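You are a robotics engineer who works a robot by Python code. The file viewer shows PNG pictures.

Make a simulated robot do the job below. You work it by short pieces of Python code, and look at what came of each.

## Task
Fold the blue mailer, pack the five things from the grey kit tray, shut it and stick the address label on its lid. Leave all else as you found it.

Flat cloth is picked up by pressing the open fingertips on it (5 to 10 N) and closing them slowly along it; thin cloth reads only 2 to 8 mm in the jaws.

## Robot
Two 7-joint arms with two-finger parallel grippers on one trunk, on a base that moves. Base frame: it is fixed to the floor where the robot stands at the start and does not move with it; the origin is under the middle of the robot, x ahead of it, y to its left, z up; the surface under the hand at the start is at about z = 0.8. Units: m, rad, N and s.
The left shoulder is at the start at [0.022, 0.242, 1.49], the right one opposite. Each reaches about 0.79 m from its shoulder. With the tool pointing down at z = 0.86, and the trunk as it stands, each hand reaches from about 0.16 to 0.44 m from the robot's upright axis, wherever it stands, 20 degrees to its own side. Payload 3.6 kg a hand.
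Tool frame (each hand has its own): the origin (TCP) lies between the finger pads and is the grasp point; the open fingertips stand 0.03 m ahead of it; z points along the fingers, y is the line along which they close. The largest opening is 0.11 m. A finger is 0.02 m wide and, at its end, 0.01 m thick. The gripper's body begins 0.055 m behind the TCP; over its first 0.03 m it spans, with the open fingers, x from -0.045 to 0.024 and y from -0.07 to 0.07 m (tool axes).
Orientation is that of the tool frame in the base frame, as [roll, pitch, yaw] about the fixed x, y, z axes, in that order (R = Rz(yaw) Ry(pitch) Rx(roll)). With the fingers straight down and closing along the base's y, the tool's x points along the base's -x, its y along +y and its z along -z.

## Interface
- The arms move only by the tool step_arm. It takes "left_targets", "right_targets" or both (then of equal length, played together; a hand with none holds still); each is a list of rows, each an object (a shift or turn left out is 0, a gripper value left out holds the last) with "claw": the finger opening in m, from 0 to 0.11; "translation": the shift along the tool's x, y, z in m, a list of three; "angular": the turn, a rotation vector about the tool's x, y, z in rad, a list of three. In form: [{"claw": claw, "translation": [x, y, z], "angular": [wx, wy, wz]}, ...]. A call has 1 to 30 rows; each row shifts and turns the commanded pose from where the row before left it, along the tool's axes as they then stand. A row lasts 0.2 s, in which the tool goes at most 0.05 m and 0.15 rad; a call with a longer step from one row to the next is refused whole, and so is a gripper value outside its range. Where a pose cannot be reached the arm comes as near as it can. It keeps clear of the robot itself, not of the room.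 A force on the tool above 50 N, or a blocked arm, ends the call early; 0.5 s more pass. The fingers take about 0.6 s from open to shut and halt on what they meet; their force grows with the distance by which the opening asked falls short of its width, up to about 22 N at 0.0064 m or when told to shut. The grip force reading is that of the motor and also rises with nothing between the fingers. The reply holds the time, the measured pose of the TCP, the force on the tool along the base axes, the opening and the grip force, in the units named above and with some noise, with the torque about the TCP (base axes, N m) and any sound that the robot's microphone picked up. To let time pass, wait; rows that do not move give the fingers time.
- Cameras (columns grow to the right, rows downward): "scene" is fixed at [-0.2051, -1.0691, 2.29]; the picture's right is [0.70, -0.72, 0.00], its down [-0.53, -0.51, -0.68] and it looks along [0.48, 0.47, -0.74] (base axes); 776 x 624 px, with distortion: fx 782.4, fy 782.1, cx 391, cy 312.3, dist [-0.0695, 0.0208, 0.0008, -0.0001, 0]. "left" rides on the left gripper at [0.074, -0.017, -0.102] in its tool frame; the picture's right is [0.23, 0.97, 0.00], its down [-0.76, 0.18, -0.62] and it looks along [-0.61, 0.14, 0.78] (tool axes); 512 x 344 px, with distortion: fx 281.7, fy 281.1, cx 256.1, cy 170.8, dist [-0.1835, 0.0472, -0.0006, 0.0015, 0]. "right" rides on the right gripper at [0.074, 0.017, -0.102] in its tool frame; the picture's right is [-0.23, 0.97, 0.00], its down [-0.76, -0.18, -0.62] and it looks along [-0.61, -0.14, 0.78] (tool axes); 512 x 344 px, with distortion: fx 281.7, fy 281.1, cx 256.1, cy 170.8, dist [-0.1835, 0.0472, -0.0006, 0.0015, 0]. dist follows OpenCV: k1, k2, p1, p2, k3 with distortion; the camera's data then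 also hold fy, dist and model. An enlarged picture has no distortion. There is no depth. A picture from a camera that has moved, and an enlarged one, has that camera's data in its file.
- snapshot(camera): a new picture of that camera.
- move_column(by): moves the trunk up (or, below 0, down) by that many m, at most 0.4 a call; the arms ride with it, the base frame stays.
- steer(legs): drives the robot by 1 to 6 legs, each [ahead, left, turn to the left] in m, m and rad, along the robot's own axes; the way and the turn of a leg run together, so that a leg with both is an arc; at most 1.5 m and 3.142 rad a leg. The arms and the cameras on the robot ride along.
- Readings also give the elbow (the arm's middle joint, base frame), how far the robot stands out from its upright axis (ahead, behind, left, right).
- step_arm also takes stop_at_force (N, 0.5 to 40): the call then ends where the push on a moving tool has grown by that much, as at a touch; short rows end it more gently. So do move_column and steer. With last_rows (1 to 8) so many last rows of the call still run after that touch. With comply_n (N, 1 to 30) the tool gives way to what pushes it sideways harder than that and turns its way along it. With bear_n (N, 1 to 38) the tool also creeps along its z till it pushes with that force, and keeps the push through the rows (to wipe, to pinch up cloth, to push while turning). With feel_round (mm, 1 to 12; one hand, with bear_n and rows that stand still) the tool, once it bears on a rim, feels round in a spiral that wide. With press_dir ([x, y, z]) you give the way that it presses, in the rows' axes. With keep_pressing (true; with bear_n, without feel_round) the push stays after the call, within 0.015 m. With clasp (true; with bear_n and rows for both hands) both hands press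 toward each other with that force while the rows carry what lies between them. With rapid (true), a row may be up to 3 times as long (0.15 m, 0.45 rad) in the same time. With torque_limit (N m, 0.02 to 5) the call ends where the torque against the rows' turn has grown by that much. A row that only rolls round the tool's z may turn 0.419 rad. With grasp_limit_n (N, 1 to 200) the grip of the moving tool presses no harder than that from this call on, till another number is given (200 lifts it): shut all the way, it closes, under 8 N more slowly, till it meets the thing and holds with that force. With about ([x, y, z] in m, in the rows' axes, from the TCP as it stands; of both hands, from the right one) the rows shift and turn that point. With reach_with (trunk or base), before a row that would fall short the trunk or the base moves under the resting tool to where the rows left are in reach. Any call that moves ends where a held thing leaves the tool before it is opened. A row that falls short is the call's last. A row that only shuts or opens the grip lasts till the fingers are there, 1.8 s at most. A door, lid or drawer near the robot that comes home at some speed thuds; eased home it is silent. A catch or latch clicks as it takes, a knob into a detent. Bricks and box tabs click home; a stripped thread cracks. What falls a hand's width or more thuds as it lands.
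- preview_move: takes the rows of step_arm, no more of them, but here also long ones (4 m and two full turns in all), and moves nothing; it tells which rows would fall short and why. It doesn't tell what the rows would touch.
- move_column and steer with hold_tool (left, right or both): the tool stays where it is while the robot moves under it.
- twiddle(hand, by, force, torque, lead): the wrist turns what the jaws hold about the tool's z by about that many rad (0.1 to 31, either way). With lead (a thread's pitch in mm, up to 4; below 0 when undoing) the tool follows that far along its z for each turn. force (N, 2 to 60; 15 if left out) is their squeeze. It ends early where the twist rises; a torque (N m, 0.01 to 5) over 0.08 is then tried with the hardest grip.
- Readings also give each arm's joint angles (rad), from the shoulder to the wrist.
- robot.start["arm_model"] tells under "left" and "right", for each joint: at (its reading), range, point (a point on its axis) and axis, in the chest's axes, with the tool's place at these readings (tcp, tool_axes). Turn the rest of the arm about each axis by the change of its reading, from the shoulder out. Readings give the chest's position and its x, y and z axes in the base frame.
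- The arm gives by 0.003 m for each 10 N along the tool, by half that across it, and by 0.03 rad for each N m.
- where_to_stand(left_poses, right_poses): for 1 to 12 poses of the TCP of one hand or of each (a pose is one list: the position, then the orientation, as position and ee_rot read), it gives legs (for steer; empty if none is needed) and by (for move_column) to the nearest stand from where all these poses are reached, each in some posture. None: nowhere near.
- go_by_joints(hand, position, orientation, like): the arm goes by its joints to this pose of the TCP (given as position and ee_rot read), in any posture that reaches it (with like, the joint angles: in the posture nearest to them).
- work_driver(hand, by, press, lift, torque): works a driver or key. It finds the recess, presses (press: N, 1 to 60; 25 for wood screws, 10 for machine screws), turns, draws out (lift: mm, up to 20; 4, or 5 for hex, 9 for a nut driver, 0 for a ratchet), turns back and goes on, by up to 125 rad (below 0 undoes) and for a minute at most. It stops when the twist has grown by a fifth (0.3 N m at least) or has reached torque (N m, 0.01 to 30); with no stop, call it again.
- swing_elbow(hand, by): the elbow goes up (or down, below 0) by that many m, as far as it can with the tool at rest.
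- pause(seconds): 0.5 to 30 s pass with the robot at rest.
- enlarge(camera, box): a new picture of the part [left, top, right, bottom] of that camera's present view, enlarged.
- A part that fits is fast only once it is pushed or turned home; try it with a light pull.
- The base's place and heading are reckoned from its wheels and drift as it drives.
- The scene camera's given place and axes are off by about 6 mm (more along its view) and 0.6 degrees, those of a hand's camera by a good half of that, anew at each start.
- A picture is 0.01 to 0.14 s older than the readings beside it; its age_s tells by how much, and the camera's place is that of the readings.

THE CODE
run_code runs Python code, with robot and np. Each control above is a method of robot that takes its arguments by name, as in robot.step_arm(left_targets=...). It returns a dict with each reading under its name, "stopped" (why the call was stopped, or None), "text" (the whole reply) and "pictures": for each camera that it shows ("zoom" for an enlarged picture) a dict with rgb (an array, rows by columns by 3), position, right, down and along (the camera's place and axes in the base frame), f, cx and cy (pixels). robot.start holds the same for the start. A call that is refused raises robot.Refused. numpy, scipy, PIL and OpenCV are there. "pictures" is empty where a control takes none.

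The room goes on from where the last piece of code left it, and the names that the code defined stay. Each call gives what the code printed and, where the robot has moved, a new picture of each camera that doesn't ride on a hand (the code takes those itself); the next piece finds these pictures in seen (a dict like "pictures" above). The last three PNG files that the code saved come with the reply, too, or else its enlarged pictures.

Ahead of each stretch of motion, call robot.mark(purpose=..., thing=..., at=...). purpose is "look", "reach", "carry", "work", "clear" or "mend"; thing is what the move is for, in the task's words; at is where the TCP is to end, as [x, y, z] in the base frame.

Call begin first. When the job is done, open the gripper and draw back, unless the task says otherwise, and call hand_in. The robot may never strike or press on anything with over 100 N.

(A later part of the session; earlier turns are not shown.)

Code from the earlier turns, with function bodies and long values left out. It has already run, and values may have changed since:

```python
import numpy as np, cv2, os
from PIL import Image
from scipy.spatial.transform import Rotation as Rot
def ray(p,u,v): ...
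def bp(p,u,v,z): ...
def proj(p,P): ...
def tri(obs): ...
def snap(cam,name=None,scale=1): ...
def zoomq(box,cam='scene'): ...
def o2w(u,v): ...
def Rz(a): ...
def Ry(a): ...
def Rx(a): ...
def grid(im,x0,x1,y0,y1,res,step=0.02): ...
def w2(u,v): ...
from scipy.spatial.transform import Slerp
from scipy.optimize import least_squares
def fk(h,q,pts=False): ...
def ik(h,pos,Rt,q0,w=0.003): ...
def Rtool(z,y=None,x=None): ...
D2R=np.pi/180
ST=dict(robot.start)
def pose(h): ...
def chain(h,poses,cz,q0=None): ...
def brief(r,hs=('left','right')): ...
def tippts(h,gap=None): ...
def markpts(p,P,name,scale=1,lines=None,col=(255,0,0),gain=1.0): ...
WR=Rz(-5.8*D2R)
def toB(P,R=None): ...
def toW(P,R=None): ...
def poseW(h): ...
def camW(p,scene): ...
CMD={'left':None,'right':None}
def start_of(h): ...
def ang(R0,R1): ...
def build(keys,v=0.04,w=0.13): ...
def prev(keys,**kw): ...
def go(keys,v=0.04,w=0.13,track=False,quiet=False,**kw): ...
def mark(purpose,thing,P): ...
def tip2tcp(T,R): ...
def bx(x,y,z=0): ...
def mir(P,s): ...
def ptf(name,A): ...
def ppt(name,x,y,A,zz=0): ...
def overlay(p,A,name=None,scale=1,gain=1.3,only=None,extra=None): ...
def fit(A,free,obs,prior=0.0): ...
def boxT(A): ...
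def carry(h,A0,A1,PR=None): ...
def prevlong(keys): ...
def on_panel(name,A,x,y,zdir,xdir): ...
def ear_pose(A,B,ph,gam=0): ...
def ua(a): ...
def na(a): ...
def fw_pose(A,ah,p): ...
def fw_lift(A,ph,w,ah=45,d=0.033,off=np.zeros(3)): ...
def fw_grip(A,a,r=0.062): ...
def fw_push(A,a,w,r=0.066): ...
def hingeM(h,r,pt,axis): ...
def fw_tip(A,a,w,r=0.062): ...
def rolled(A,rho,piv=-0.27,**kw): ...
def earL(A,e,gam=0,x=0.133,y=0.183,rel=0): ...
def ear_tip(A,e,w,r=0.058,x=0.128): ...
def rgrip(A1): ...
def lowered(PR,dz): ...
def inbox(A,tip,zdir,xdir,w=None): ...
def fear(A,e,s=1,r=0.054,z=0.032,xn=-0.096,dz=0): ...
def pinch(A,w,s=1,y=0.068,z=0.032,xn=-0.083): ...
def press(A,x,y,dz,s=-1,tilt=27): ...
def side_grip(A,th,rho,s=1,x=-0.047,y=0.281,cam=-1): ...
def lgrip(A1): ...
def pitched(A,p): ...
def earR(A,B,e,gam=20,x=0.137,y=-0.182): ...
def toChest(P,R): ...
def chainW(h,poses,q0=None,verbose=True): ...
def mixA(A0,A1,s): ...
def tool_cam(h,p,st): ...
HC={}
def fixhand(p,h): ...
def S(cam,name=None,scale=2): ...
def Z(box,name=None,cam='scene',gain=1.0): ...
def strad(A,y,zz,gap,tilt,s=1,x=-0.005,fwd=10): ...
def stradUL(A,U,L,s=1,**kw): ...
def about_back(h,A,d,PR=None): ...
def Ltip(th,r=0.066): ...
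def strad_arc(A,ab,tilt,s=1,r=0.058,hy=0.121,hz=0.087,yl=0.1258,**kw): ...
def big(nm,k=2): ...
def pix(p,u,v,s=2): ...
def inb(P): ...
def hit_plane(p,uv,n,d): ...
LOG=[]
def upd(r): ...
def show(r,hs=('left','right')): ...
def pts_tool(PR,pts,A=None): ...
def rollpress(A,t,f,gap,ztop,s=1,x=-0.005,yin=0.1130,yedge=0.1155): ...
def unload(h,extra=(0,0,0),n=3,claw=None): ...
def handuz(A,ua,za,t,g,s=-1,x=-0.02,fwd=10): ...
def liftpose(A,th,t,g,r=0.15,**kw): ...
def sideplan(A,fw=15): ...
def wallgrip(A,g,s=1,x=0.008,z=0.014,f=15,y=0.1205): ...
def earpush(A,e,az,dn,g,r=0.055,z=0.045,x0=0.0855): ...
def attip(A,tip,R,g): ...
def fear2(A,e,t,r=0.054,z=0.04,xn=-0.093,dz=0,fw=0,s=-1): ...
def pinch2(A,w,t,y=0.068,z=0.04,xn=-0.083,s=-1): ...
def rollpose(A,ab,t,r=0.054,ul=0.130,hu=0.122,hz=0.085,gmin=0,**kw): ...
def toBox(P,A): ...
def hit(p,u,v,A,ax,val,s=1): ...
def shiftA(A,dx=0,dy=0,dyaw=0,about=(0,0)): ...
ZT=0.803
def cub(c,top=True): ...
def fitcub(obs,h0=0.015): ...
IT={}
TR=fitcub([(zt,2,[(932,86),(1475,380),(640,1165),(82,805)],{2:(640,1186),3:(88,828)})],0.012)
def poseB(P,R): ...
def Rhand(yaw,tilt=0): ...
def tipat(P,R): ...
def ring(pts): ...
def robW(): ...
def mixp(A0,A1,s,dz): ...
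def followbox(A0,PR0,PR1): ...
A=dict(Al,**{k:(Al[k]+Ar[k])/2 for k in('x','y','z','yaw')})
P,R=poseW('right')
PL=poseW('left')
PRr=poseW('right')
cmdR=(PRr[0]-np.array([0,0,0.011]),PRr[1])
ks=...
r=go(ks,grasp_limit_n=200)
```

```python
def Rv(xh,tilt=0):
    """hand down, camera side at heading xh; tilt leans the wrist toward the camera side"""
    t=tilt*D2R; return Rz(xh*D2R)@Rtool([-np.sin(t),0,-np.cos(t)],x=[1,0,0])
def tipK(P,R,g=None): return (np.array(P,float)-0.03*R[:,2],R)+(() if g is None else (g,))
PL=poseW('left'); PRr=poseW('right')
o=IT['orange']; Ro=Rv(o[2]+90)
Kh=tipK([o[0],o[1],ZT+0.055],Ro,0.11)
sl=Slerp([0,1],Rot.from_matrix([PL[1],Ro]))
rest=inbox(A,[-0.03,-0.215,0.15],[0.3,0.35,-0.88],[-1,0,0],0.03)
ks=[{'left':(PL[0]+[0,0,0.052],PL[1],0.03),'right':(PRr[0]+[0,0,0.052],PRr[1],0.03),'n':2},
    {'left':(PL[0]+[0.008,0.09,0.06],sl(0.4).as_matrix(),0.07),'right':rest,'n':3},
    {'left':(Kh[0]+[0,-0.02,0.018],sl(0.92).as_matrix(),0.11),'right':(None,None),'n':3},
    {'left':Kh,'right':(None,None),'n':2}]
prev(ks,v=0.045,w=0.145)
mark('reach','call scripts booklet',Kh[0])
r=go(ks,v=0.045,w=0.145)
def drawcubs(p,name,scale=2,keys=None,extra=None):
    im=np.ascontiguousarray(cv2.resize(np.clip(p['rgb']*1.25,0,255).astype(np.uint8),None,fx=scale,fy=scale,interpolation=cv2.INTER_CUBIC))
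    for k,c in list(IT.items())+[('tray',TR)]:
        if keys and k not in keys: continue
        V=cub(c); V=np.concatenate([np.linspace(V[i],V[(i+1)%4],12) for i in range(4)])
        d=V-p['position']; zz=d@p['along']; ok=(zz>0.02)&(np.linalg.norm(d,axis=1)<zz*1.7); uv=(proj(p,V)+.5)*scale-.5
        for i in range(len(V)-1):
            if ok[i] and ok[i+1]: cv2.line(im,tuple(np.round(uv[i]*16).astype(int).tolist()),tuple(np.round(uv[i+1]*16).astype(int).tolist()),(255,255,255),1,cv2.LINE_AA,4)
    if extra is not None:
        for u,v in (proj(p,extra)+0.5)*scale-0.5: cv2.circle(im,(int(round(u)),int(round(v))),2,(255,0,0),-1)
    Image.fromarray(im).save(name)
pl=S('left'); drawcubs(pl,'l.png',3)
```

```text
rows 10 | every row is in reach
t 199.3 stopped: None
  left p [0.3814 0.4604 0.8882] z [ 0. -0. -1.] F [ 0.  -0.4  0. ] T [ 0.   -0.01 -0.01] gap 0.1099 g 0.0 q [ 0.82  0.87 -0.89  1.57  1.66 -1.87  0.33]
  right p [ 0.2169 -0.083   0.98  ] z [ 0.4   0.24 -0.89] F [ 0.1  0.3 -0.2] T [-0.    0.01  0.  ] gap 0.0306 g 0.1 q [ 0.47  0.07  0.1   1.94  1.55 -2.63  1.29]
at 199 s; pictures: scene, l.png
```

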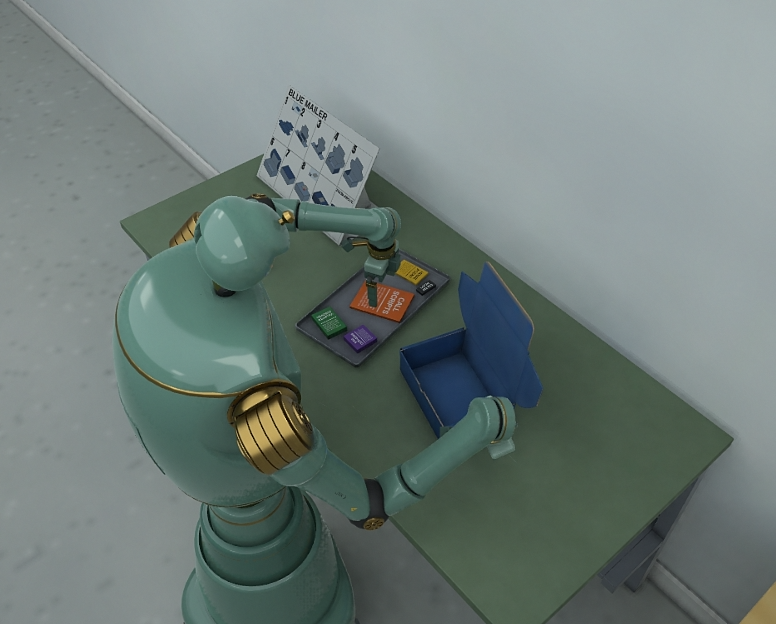

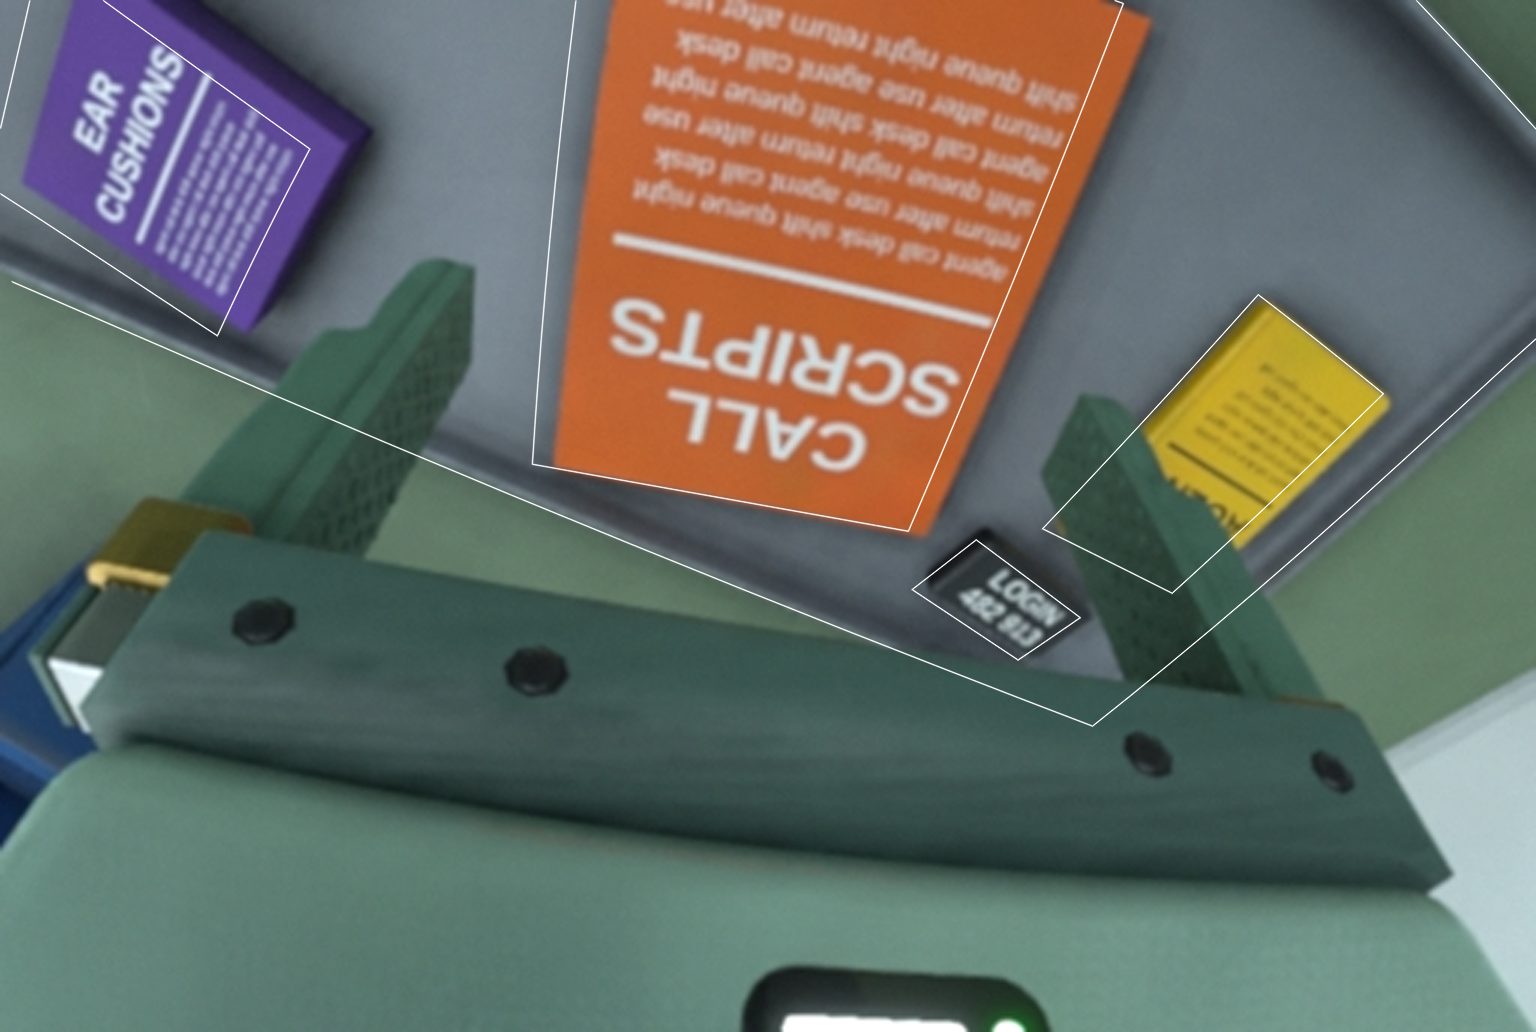

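```python
obs=[('orange',0,(1152,17)),('orange',1,(929,537)),('orange',2,(552,467)),('purple',0,(347,146)),('purple',1,(250,334)),('purple',2,(22,181)),('yellow',3,(1274,302)),('yellow',0,(1394,402)),('black',3,(989,545)),('black',2,(929,594))]
def mv(c,a,c0=np.array([0.378,0.463])):
    c=np.array(c,float); c[:2]=Rz(a[2]*D2R)[:2,:2]@(c[:2]-c0)+c0+a[:2]; c[2]+=a[2]; return c
def f(a):
    e=[]
    for k,i,uv in obs:
        P=cub(mv(IT[k],a))[i]+[0,0,a[3]]; e+=list((proj(pl,P)[0]-(np.array(uv)+.5)/3+.5)*np.linalg.norm(P-pl['position'])/pl['f']*1000)
    return np.array(e)
s=least_squares(f,np.zeros(4),x_scale=[1e-3,1e-3,1,1e-3]); print(np.round(s.x,4),np.round(s.fun,1))
s3=least_squares(lambda a:f(np.r_[a,0]),np.zeros(3),x_scale=[1e-3,1e-3,1]); print(np.round(s3.x,4),np.round(s3.fun,1))
# booklet's long edges in the tool frame
P,R=poseW('left')
for uv in [(613,0),(552,467),(1152,17),(929,537)]:
    Q=bp(pl,(uv[0]+.5)/3-.5,(uv[1]+.5)/3-.5,ZT+0.0068+s.x[3]); print(np.round(R.T@(Q-P),4))
# finger tips as the camera sees them
for uv,y in [((475,266),-0.055),((1083,394),0.055)]:
    Q=bp(pl,(uv[0]+.5)/3-.5,(uv[1]+.5)/3-.5,P[2]-0.03); print('tip',np.round(R.T@(Q-P),4))
```

```text
[ 0.0067  0.0027 -0.6079 -0.0018] [-0.   0.7 -0.6 -0.9  1.4 -0.7 -0.3  0.7 -1.2 -0.1 -0.5  0.3  0.1  0.9 -0.2  0.3  1.3 -0.7  0.  -0.8]
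[ 0.0063  0.0031 -0.5865] [ 0.9  0.3 -0.2 -0.2  0.9 -0.1 -1.3  0.7 -2.4  0.3 -2.4  0.5  1.3  1.2  1.2  0.8  1.8  0.1  0.4  0. ]
[ 0.049  -0.0469  0.0801]
[-0.0674 -0.0485  0.0803]
[0.0724 0.0581 0.0801]
[-0.0682  0.058   0.0804]
tip [ 0.0101 -0.0571  0.03  ]
tip [0.0098 0.0529 0.03  ]
at 199 s; pictures: none, as the robot has not moved
```

```python
IT0={k:v.copy() for k,v in IT.items()}; TR0=TR.copy()
a=s.x.copy(); 
for k in IT: IT[k]=mv(IT0[k],a)
TR=mv(TR0,a); ZT=0.8022
o=IT['orange']; Ro=Rv(o[2]+90); c=np.array([o[0],o[1],0])+0.0024*Ro[:,1]
K=tipK(c+[0,0,ZT+0.016],Ro,0.11)
mark('reach','call scripts booklet',K[0]-[0,0,0.015])
r=go([{'left':(K[0]+[0,0,0.012],Ro,0.11),'n':1},{'left':K,'n':2}]); print(K[0])
pl=S('left'); drawcubs(pl,'l.png',3)
```

```text
t 200.3 stopped: None
  left p [0.3849 0.4676 0.8489] z [-0. -0. -1.] F [0.2 1.3 0.5] T [-0.01  0.01 -0.01] gap 0.1099 g 0.1 q [ 0.77  0.83 -0.88  1.45  1.56 -1.75  0.2 ]
[0.3872 0.4664 0.8482]
at 200 s; pictures: scene, l.png
```

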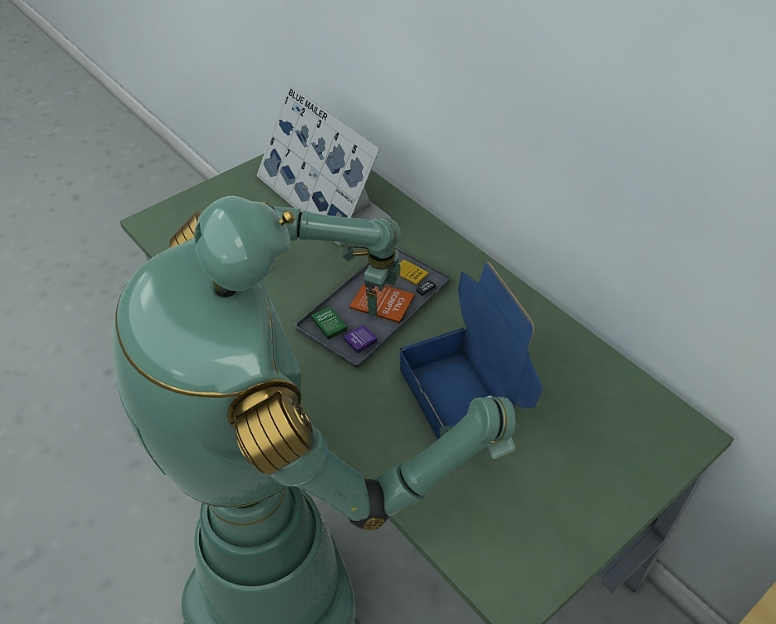

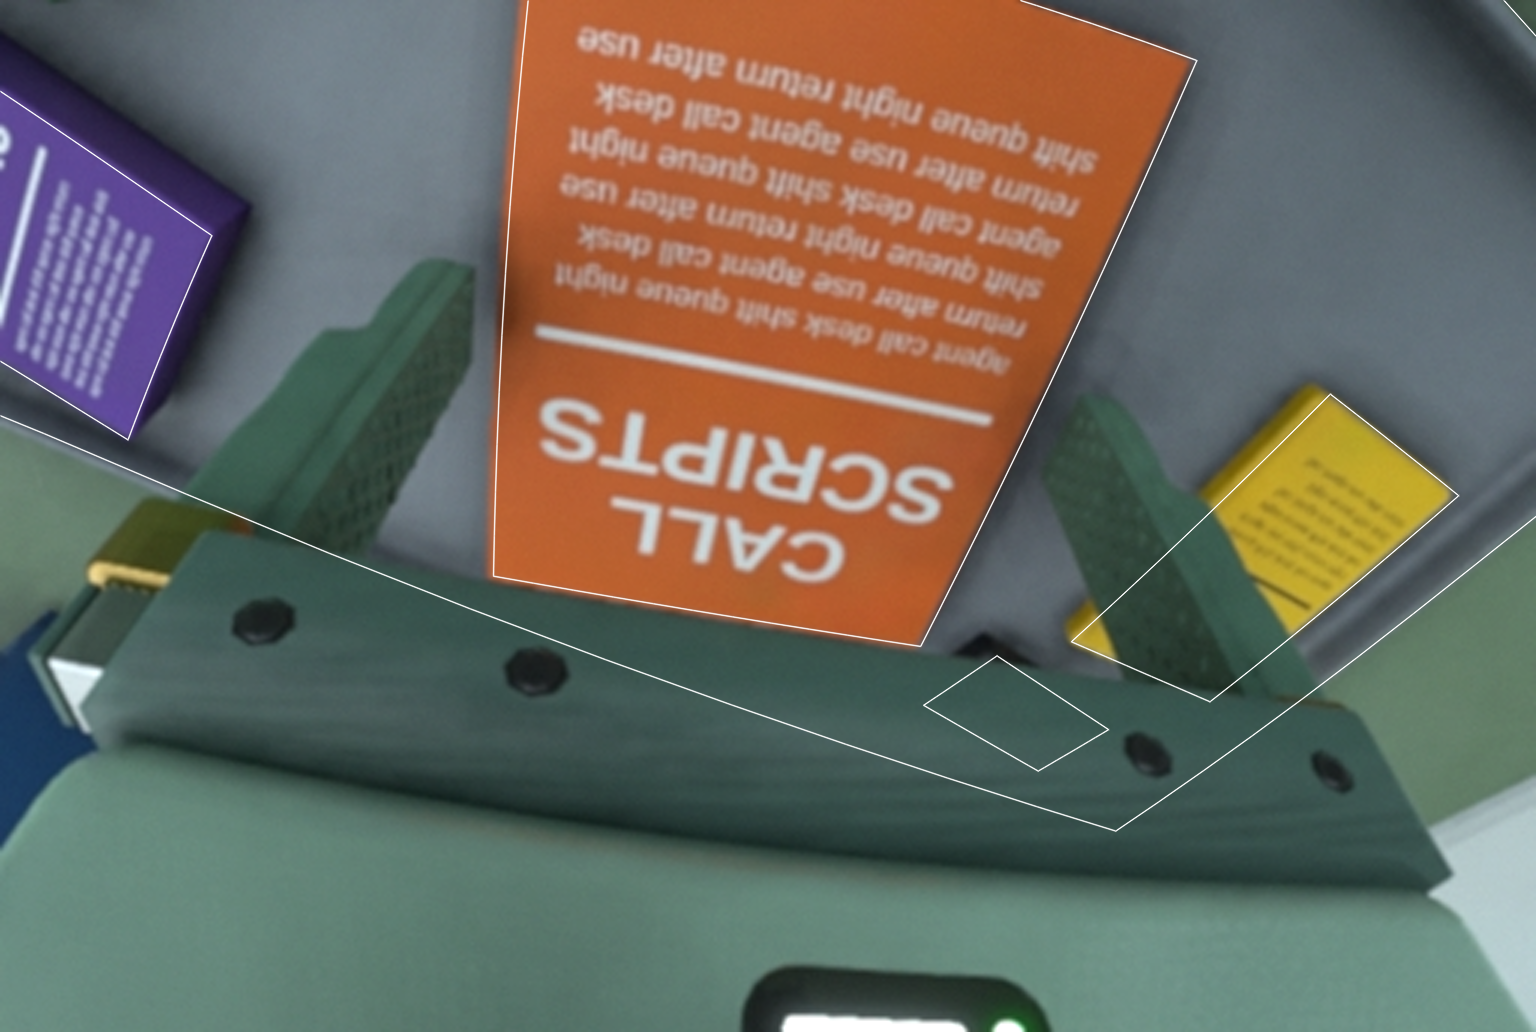

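```python
P,R=poseW('left')
for uv in [(518,0),(487,576),(1195,60),(921,646)]:
    Q=bp(pl,(uv[0]+.5)/3-.5,(uv[1]+.5)/3-.5,ZT+0.0068); print(np.round(R.T@(Q-P),4))
for uv in [(475,266),(472,360),(1083,394),(1041,472)]:
    Q=bp(pl,(uv[0]+.5)/3-.5,(uv[1]+.5)/3-.5,P[2]-0.03); print('tip',np.round(R.T@(Q-P),4))
print(HC)
```

```text
[ 0.0506 -0.0544  0.04  ]
[-0.072  -0.0546  0.04  ]
[0.0673 0.0513 0.0398]
[-0.0717  0.0514  0.0398]
tip [ 0.0093 -0.0558  0.0301]
tip [-0.0089 -0.0558  0.0301]
tip [0.0089 0.0535 0.0299]
tip [-0.0094  0.053   0.0299]
{'left': array([-1.7079, -1.4637, -0.3844, -0.0563, -0.1297,  0.2846]), 'right': array([-0.7005, -3.1559,  3.5995,  0.0506, -0.0704,  0.0012])}
at 200 s; pictures: none, as the robot has not moved
```

```python
P,R=poseW('left'); CMD['left']=None
mark('reach','call scripts booklet',P-[0,0,0.016])
r=go([{'left':(P-[0,0,0.021]-0.0003*R[:,1],R),'n':6}],stop_at_force=2.5)
print('tip z',poseW('left')[0][2]-0.03)
pl=S('left'); drawcubs(pl,'l.png',2)
```

```text
>> stopped in row 6 (left hand): the force on the tool changed by as much as was asked; the commanded pose now lies on the row's line, as far along as the tool got
t 201.9 stopped: stopped in row 6 (left hand): the force on the tool changed by as much as was asked; the commanded pose now lies on the row's line, as far along as the tool got
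  left p [0.3872 0.4675 0.8345] z [-0. -0. -1.] F [ 0.8 -0.7  0. ] T [-0.    0.01  0.03] gap 0.1099 g 0.0 q [ 0.75  0.81 -0.89  1.41  1.53 -1.72  0.17]
tip z 0.8045
at 202 s; pictures: scene, l.png
```

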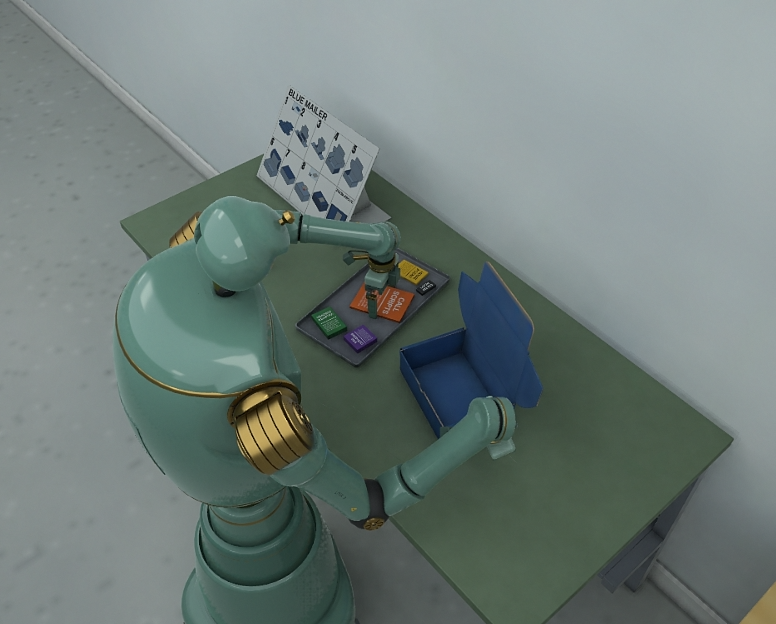

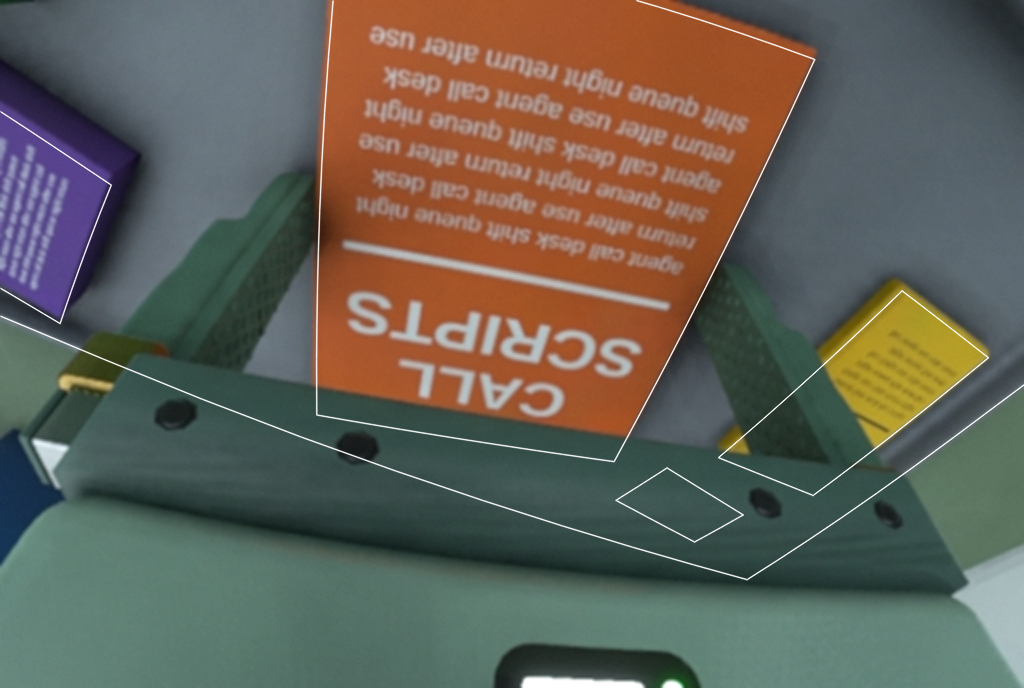

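```python
A.update(x=0.3175,y=0.119,yaw=-17.2,sR=90,iR=90); Rb,tb=boxT(A)
P,R=poseW('left'); CMD['left']=None
mark('reach','call scripts booklet',P)
r=go([{'left':(P-[0,0,0.0003],R,0.0),'n':2,'snap':True}],track=True)
Rbx=Rv(A['yaw']+90)
def boxP(x,y,z): return Rb@np.array([x,y,z])+tb
sl=Slerp([0,1],Rot.from_matrix([R,Rbx]))
ks=[{'left':(P+[0,0,0.012],R),'n':1},{'left':(P+[0,-0.005,0.05],sl(0.08).as_matrix()),'n':1},
    {'left':tipK(boxP(-0.03,0.30,0.098),sl(0.35).as_matrix())},
    {'left':tipK(boxP(-0.012,0.17,0.112),sl(0.85).as_matrix())},
    {'left':tipK(boxP(-0.003,0.06,0.11),Rbx)},
    {'left':tipK(boxP(0.0,0.028,0.098),Rbx),'n':2}]
prev(ks,v=0.042,w=0.14)
if 0.100<ST['left_finger_gap']<0.108:
    mark('carry','call scripts booklet',tipK(boxP(0.0,0.028,0.001),Rbx)[0])
    r=go(ks,v=0.042,w=0.14)
pl=S('left'); overlay(pl,A,'l.png',scale=3)
zz1=Z([385,250,555,460],None); overlay(zz1,A,'o2.png',gain=1.6,scale=1.5)
```

```text
t 202.7 stopped: None
  left p [0.385  0.468  0.8334] z [ 0. -0. -1.] F [ 0.7 -1.3  1.3] T [-0.01 -0.1  -0.07] gap 0.1049 g 22.5 q [ 0.75  0.81 -0.89  1.42  1.53 -1.71  0.17]
rows 13 | every row is in reach
t 205.8 stopped: None
  left p [0.3226 0.1439 0.9311] z [ 0.  0. -1.] F [ 0.  -0.1 -0.6] T [ 0.02 -0.03  0.03] gap 0.1049 g 22.0 q [ 1.13  0.1  -1.14  1.22  1.65 -2.09  0.1 ]
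at 206 s; pictures: scene, l.png, o2.png
```

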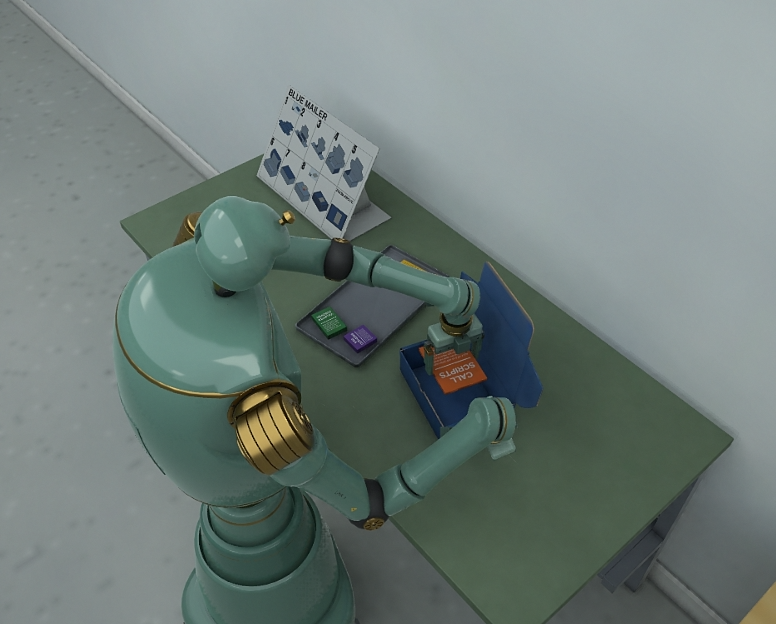

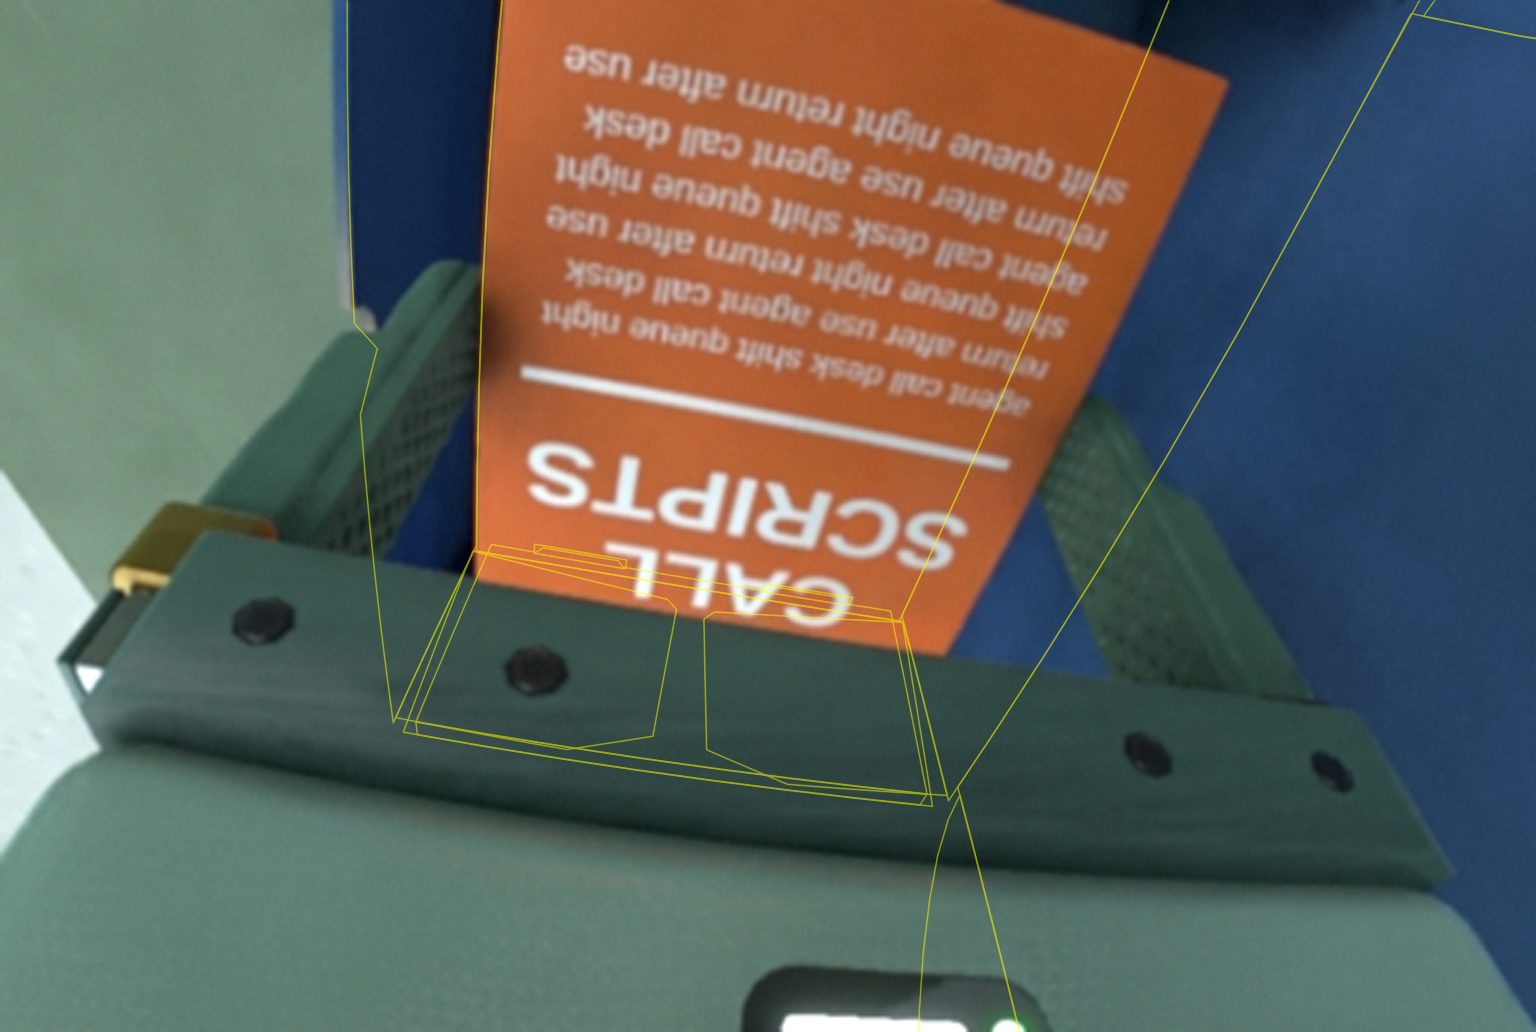

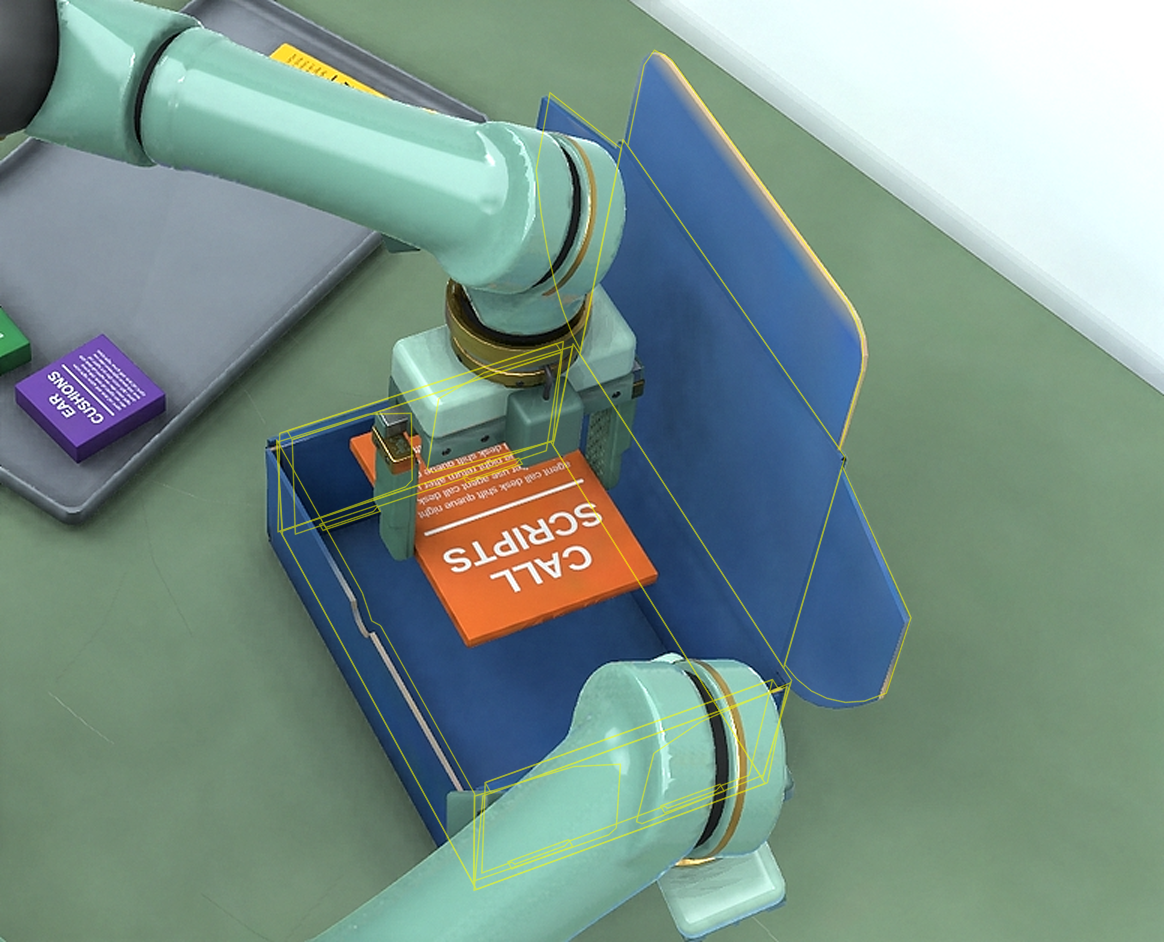

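```python
ZT=0.8035
for k in IT: IT[k][:2]+=0.0015*np.array([np.cos(0.474),np.sin(0.474)])
TR[:2]+=0.0015*np.array([np.cos(0.474),np.sin(0.474)])
CMD['left']=None
K=tipK(boxP(0.002,0.028,0.0015),Rbx)
ks=[{'left':tipK(boxP(0.002,0.028,z),Rbx),'n':1} for z in (0.072,0.045,0.022,0.008)]+[{'left':K,'n':1},{'left':K,'n':1}]
mark('carry','call scripts booklet',K[0])
r=go(ks,track=True)
print(toBox(poseW('left')[0],A)-[0,0,0.03])
g=IT['green']; Rg=Rv(g[2]+90); sl=Slerp([0,1],Rot.from_matrix([Rbx,Rg]))
Kg=tipK([g[0],g[1],ZT+0.04],Rg,0.072)
ks=[{'left':(K[0],Rbx,0.11),'n':1},{'left':(K[0]+[0,0,0.012],Rbx,0.11),'n':1},{'left':tipK(boxP(0.002,0.03,0.055),Rbx,0.105),'n':1},{'left':tipK(boxP(0.0,0.05,0.098),Rbx,0.095)},
    {'left':tipK(boxP(-0.03,0.14,0.112),sl(0.3).as_matrix(),0.085)},{'left':(Kg[0]+[0.012,-0.035,0.025],Rg,0.072)},{'left':Kg,'n':2}]
prev(ks,v=0.048)
if not r['stopped']:
    mark('clear','call scripts booklet',ks[3]['left'][0]); r=go(ks[:3],v=0.048,track=True,quiet=True)
    mark('reach','headset adapter',Kg[0]-[0,0,0.038]); r=go(ks[3:],v=0.048)
pl=S('left'); drawcubs(pl,'l.png',2)
```

```text
t 207.0 stopped: None
  left p [0.3295 0.1467 0.8327] z [-0. -0. -1.] F [0.2 0.5 7.7] T [ 0.19  0.22 -0.03] gap 0.1049 g 22.1 q [ 1.01  0.03 -1.15  0.94  1.38 -1.76 -0.21]
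[0.0032 0.03   0.0007]
rows 13 | every row is in reach
t 211.8 stopped: None
  left p [0.2335 0.4989 0.8672] z [-0.   -0.01 -1.  ] F [-0.6  1.2  0.1] T [ 0.01  0.02 -0.02] gap 0.072 g 0.2 q [ 0.46  1.22 -0.9   2.11  1.49 -1.59 -0.09]
at 212 s; pictures: scene, l.png
```

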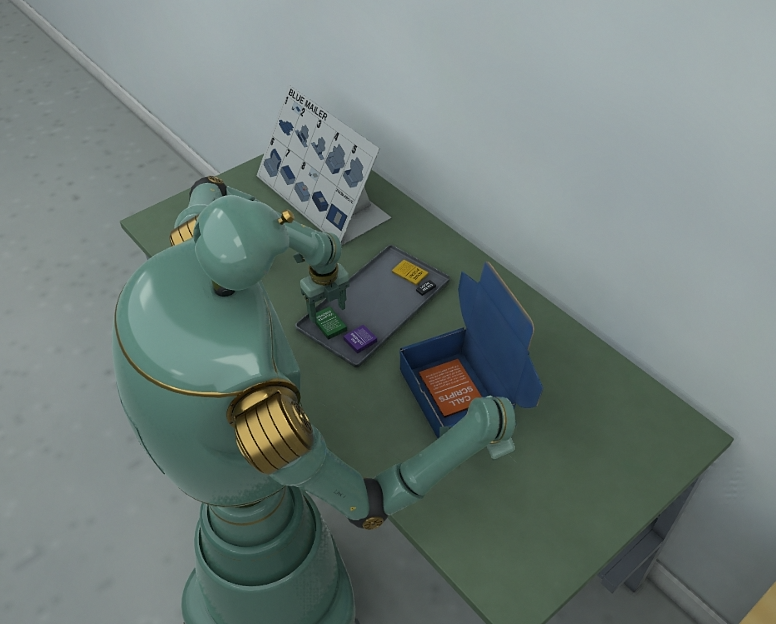

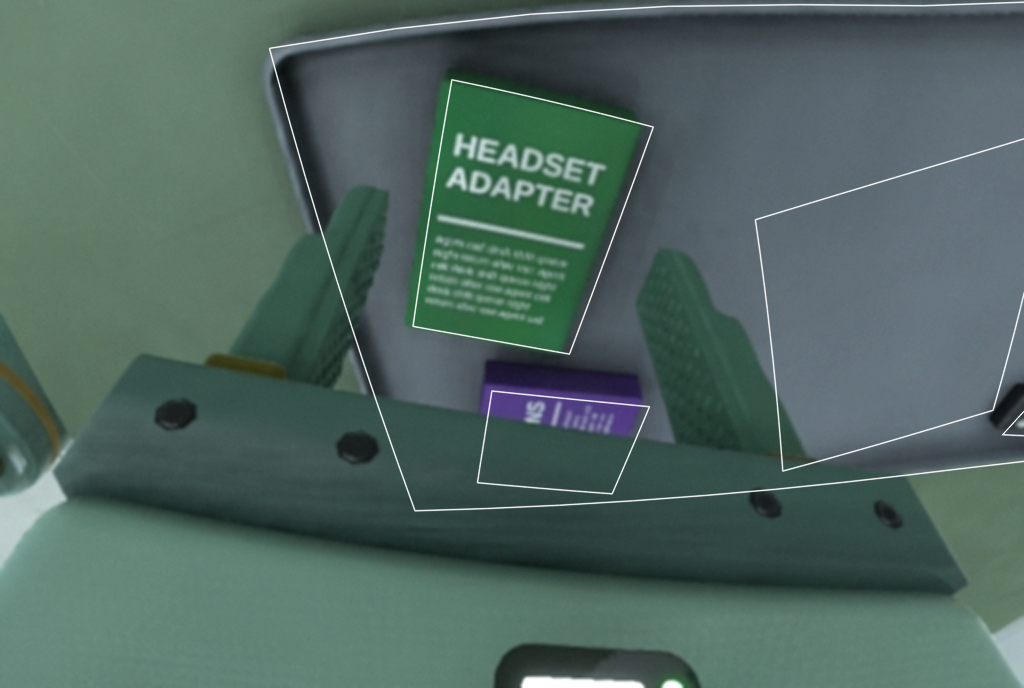

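```python
MOUNT={}
for h in ('left','right'):
    p=robot.start['pictures'][h]; Rt=Rot.from_euler('xyz',robot.start[h+'_ee_rot']).as_matrix(); Pt=np.array(robot.start[h+'_position'])
    MOUNT[h]=(Rt.T@(np.array(p['position'])-Pt),Rt.T@np.c_[p['right'],p['down'],p['along']])
def settled(h,use=True):
    p=snap(h); Rc=np.c_[p['right'],p['down'],p['along']]; Rt=Rot.from_matrix(Rc@MOUNT[h][1].T).as_matrix(); Pt=np.array(p['position'])-Rt@MOUNT[h][0]
    out=(toW(Pt),WR.T@Rt)
    if use: CMD[h]=out
    return out
print('settled',settled('left')[0],'commanded',Kg[0],'read',poseW('left')[0])
def pick(name,yawh,g0,dz=0.002,off=(0,0),tilt=0,zf=None):
    c=IT[name]; R=Rv(yawh,tilt); z=(ZT if zf is None else zf)+dz+0.009*np.sin(abs(tilt)*D2R)
    K=tipK([c[0]+off[0],c[1]+off[1],z],R,g0)
    return K
Kp=pick('green',IT['green'][2]+90,0.072,off=(-0.0015,0))
mark('reach','headset adapter',Kp[0])
r=go([{'left':(Kp[0]+[0,0,0.014],Kp[1],0.072),'n':1},{'left':(Kp[0]+[0,0,0.003],Kp[1],0.072),'n':1},{'left':Kp,'n':1},{'left':(Kp[0],Kp[1],0.0),'n':1,'snap':True},{'left':(Kp[0],Kp[1],0.0),'n':1,'snap':True}],track=True)
```

```text
settled [0.2327 0.4996 0.8685] commanded [0.2333 0.493  0.8735] read [0.2335 0.4989 0.8672]
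t 213.5 stopped: None
  left p [0.2326 0.4895 0.8364] z [-0.  0. -1.] F [0.  0.5 0.8] T [-0.02 -0.03 -0.04] gap 0.0552 g 21.4 q [ 0.44  1.13 -0.94  2.04  1.4  -1.57 -0.09]
at 214 s; pictures: scene
```

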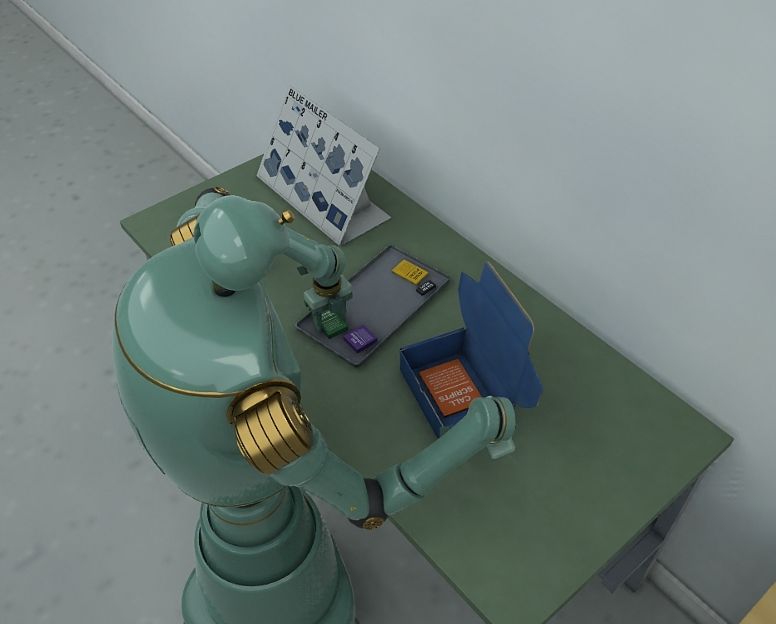

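```python
def smooth(pts,R0,R1,g0=None,g1=None,vmax=0.045,ease=(2,3),turn=(0.1,0.85),wmax=0.145):
    """rows along a rounded polyline of tip points, eased at both ends"""
    pts=[np.array(p,float) for p in pts]
    for _ in range(3):
        q=[pts[0]]
        for i in range(1,len(pts)-1):
            a,b,c=pts[i-1:i+2]; la=np.linalg.norm(b-a); lc=np.linalg.norm(c-b); r=min(0.022,0.3*la,0.3*lc)
            q+=[b+(a-b)/la*r,b+(c-b)/lc*r]
        pts=q+[pts[-1]]
    pts=np.array(pts); s=np.r_[0,np.cumsum(np.linalg.norm(np.diff(pts,axis=0),axis=1))]; L=s[-1]
    a=ang(R0,R1); sl=Slerp([0,1],Rot.from_matrix([R0,R1]))
    for n in range(3,80):
        w=np.ones(n)
        for i in range(ease[0]): w[min(i,n-1)]*=(i+1)/(ease[0]+1)
        for i in range(ease[1]): w[max(n-1-i,0)]*=(i+0.6)/(ease[1]+0.6)
        u=np.cumsum(w)/w.sum(); f=np.clip((u-turn[0])/(turn[1]-turn[0]),0,1)
        if np.max(np.diff(np.r_[0,u]))*L<=vmax and np.max(np.diff(np.r_[0,f]))*a<=wmax: break
    out=[]
    for ui,fi in zip(u,f):
        P=np.array([np.interp(ui*L,s,pts[:,j]) for j in range(3)]); R=sl(fi).as_matrix()
        out.append(tipK(P,R,None if g1 is None else g0+(g1-g0)*fi))
    return out
def keysof(h,Ks): return [{h:K,'n':1} for K in Ks]
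def tipnow(h):
    P,R=start_of(h); return P+0.03*R[:,2]
def run(h,Ks,**kw): return go(keysof(h,Ks),v=0.0499,w=0.1499,**kw)
settled('left'); T=tipnow('left'); R=start_of('left')[1]; hb=T[2]-ZT
tgt=boxP(0.002,0.052,0.0068+hb+0.0008)
Ks=smooth([T,T+[0,-0.004,0.075],boxP(-0.04,0.19,0.118),boxP(0.002,0.056,0.115),tgt],R,Rbx,turn=(0.15,0.65))
print(len(Ks),hb); prev(keysof('left',Ks),v=0.0499,w=0.1499)
mark('carry','headset adapter',Ks[-1][0])
r=run('left',Ks+[Ks[-1]])
print(toBox(poseW('left')[0],A)-[0,0,0.03])
pl=S('left'); overlay(pl,A,'l.png',scale=2)
```

```text
14 0.003207223449589347
rows 14 | every row is in reach
t 216.7 stopped: None
  left p [0.3334 0.1657 0.8428] z [ 0.  0. -1.] F [ 1.3 -1.   1.9] T [ 0.07 -0.07  0.  ] gap 0.0552 g 21.9 q [ 1.    0.1  -1.13  1.04  1.41 -1.83 -0.18]
[0.0013 0.0493 0.0108]
at 217 s; pictures: scene, l.png
```

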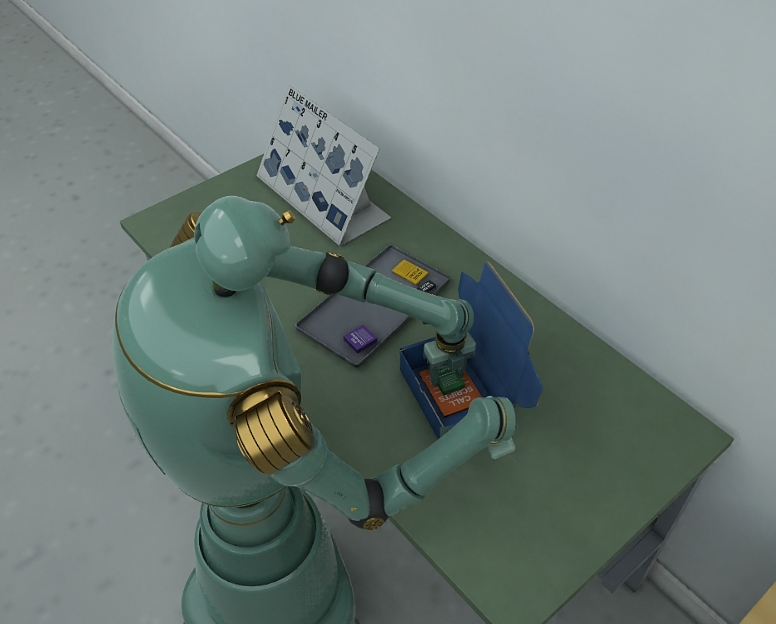

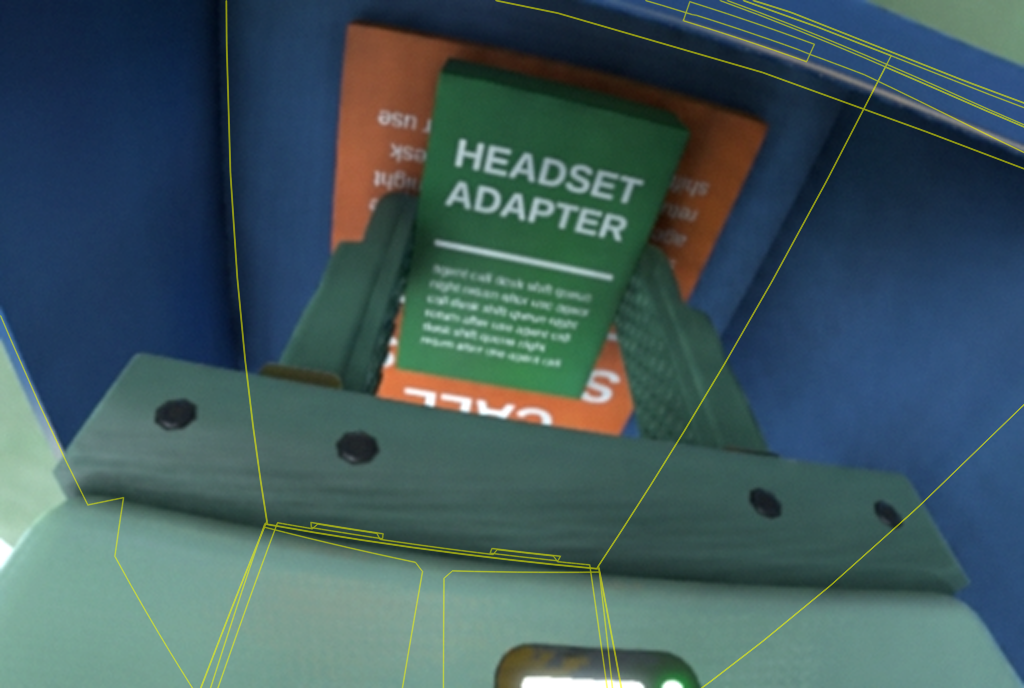

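```python
settled('left')
def test(name,K):
    print(name,end=': '); prevlong([{'left':tipK(boxP(0,0.1,0.12),Rbx)},{'left':(K[0]+[0,0,0.06],K[1])},{'left':K[:2]}])
for tl in (0,10,15,20):
    test('purple place tilt %d'%tl,tipK(boxP(0.0,-0.075,0.005),Rv(A['yaw']+90,tl)))
test('black vertical',pick('black',IT['black'][2]+90,0.06))
test('black vertical, lean left',pick('black',IT['black'][2]+90,0.06,tilt=8))
for tl in (0,-6,-12): test('yellow cam far %d'%tl,pick('yellow',IT['yellow'][2],0.096,tilt=tl))
for tl in (0,6,12): test('yellow cam near %d'%tl,pick('yellow',IT['yellow'][2]+180,0.096,tilt=tl))
print({k:np.round(v,4) for k,v in IT.items()})
```

```text
purple place tilt 0: rows 3 | left hand would fall short: row 3 (row 3: joint 2 at its end (1 is at the shoulder); short by 0.009 m and 0.0 rad; the last pose is in reach with the trunk moved by -0.1 m; with reach_with the robot looks for a place from which the rows are in reach)
purple place tilt 10: rows 3 | every row is in reach
purple place tilt 15: rows 3 | every row is in reach
purple place tilt 20: rows 3 | every row is in reach
black vertical: rows 3 | left hand would fall short: row 3 (row 3: the arm is stretched; short by 0.011 m and 0.0 rad; the last pose is in reach with the trunk moved by -0.1 m; with reach_with the robot looks for a place from which the rows are in reach)
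black vertical, lean left: rows 3 | left hand would fall short: row 3 (row 3: the arm is stretched; short by 0.005 m and 0.0 rad; the last pose is in reach with the trunk moved by -0.1 m; with reach_with the robot looks for a place from which the rows are in reach)
yellow cam far 0: rows 3 | left hand would fall short: row 3 (row 3: the arm is stretched; short by 0.02 m and 0.0 rad; the last pose is in reach with the trunk moved by -0.1 m; with reach_with the robot looks for a place from which the rows are in reach)
yellow cam far -6: rows 3 | every row is in reach
yellow cam far -12: rows 3 | every row is in reach
yellow cam near 0: rows 3 | left hand would fall short: row 3 (row 3: the arm is stretched; short by 0.027 m and 0.0 rad; the last pose is in reach with the trunk moved by -0.1 m; with reach_with the robot looks for a place from which the rows are in reach)
yellow cam near 6: rows 3 | every row is in reach
yellow cam near 12: rows 3 | every row is in reach
{'orange': array([ 0.3864,  0.466 , 27.1306,  0.1044,  0.1391,  0.0068]), 'green': array([ 0.2333,  0.493 , -6.9072,  0.0557,  0.0833,  0.0142]), 'purple': array([ 0.2592,  0.3994, -2.1453,  0.0608,  0.0566,  0.0158]), 'yellow': array([ 0.5128,  0.4994, 11.0626,  0.0546,  0.084 ,  0.0061]), 'black': array([ 0.5049,  0.4266, -0.0097,  0.0497,  0.025 ,  0.009 ])}
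at 217 s; pictures: scene
```

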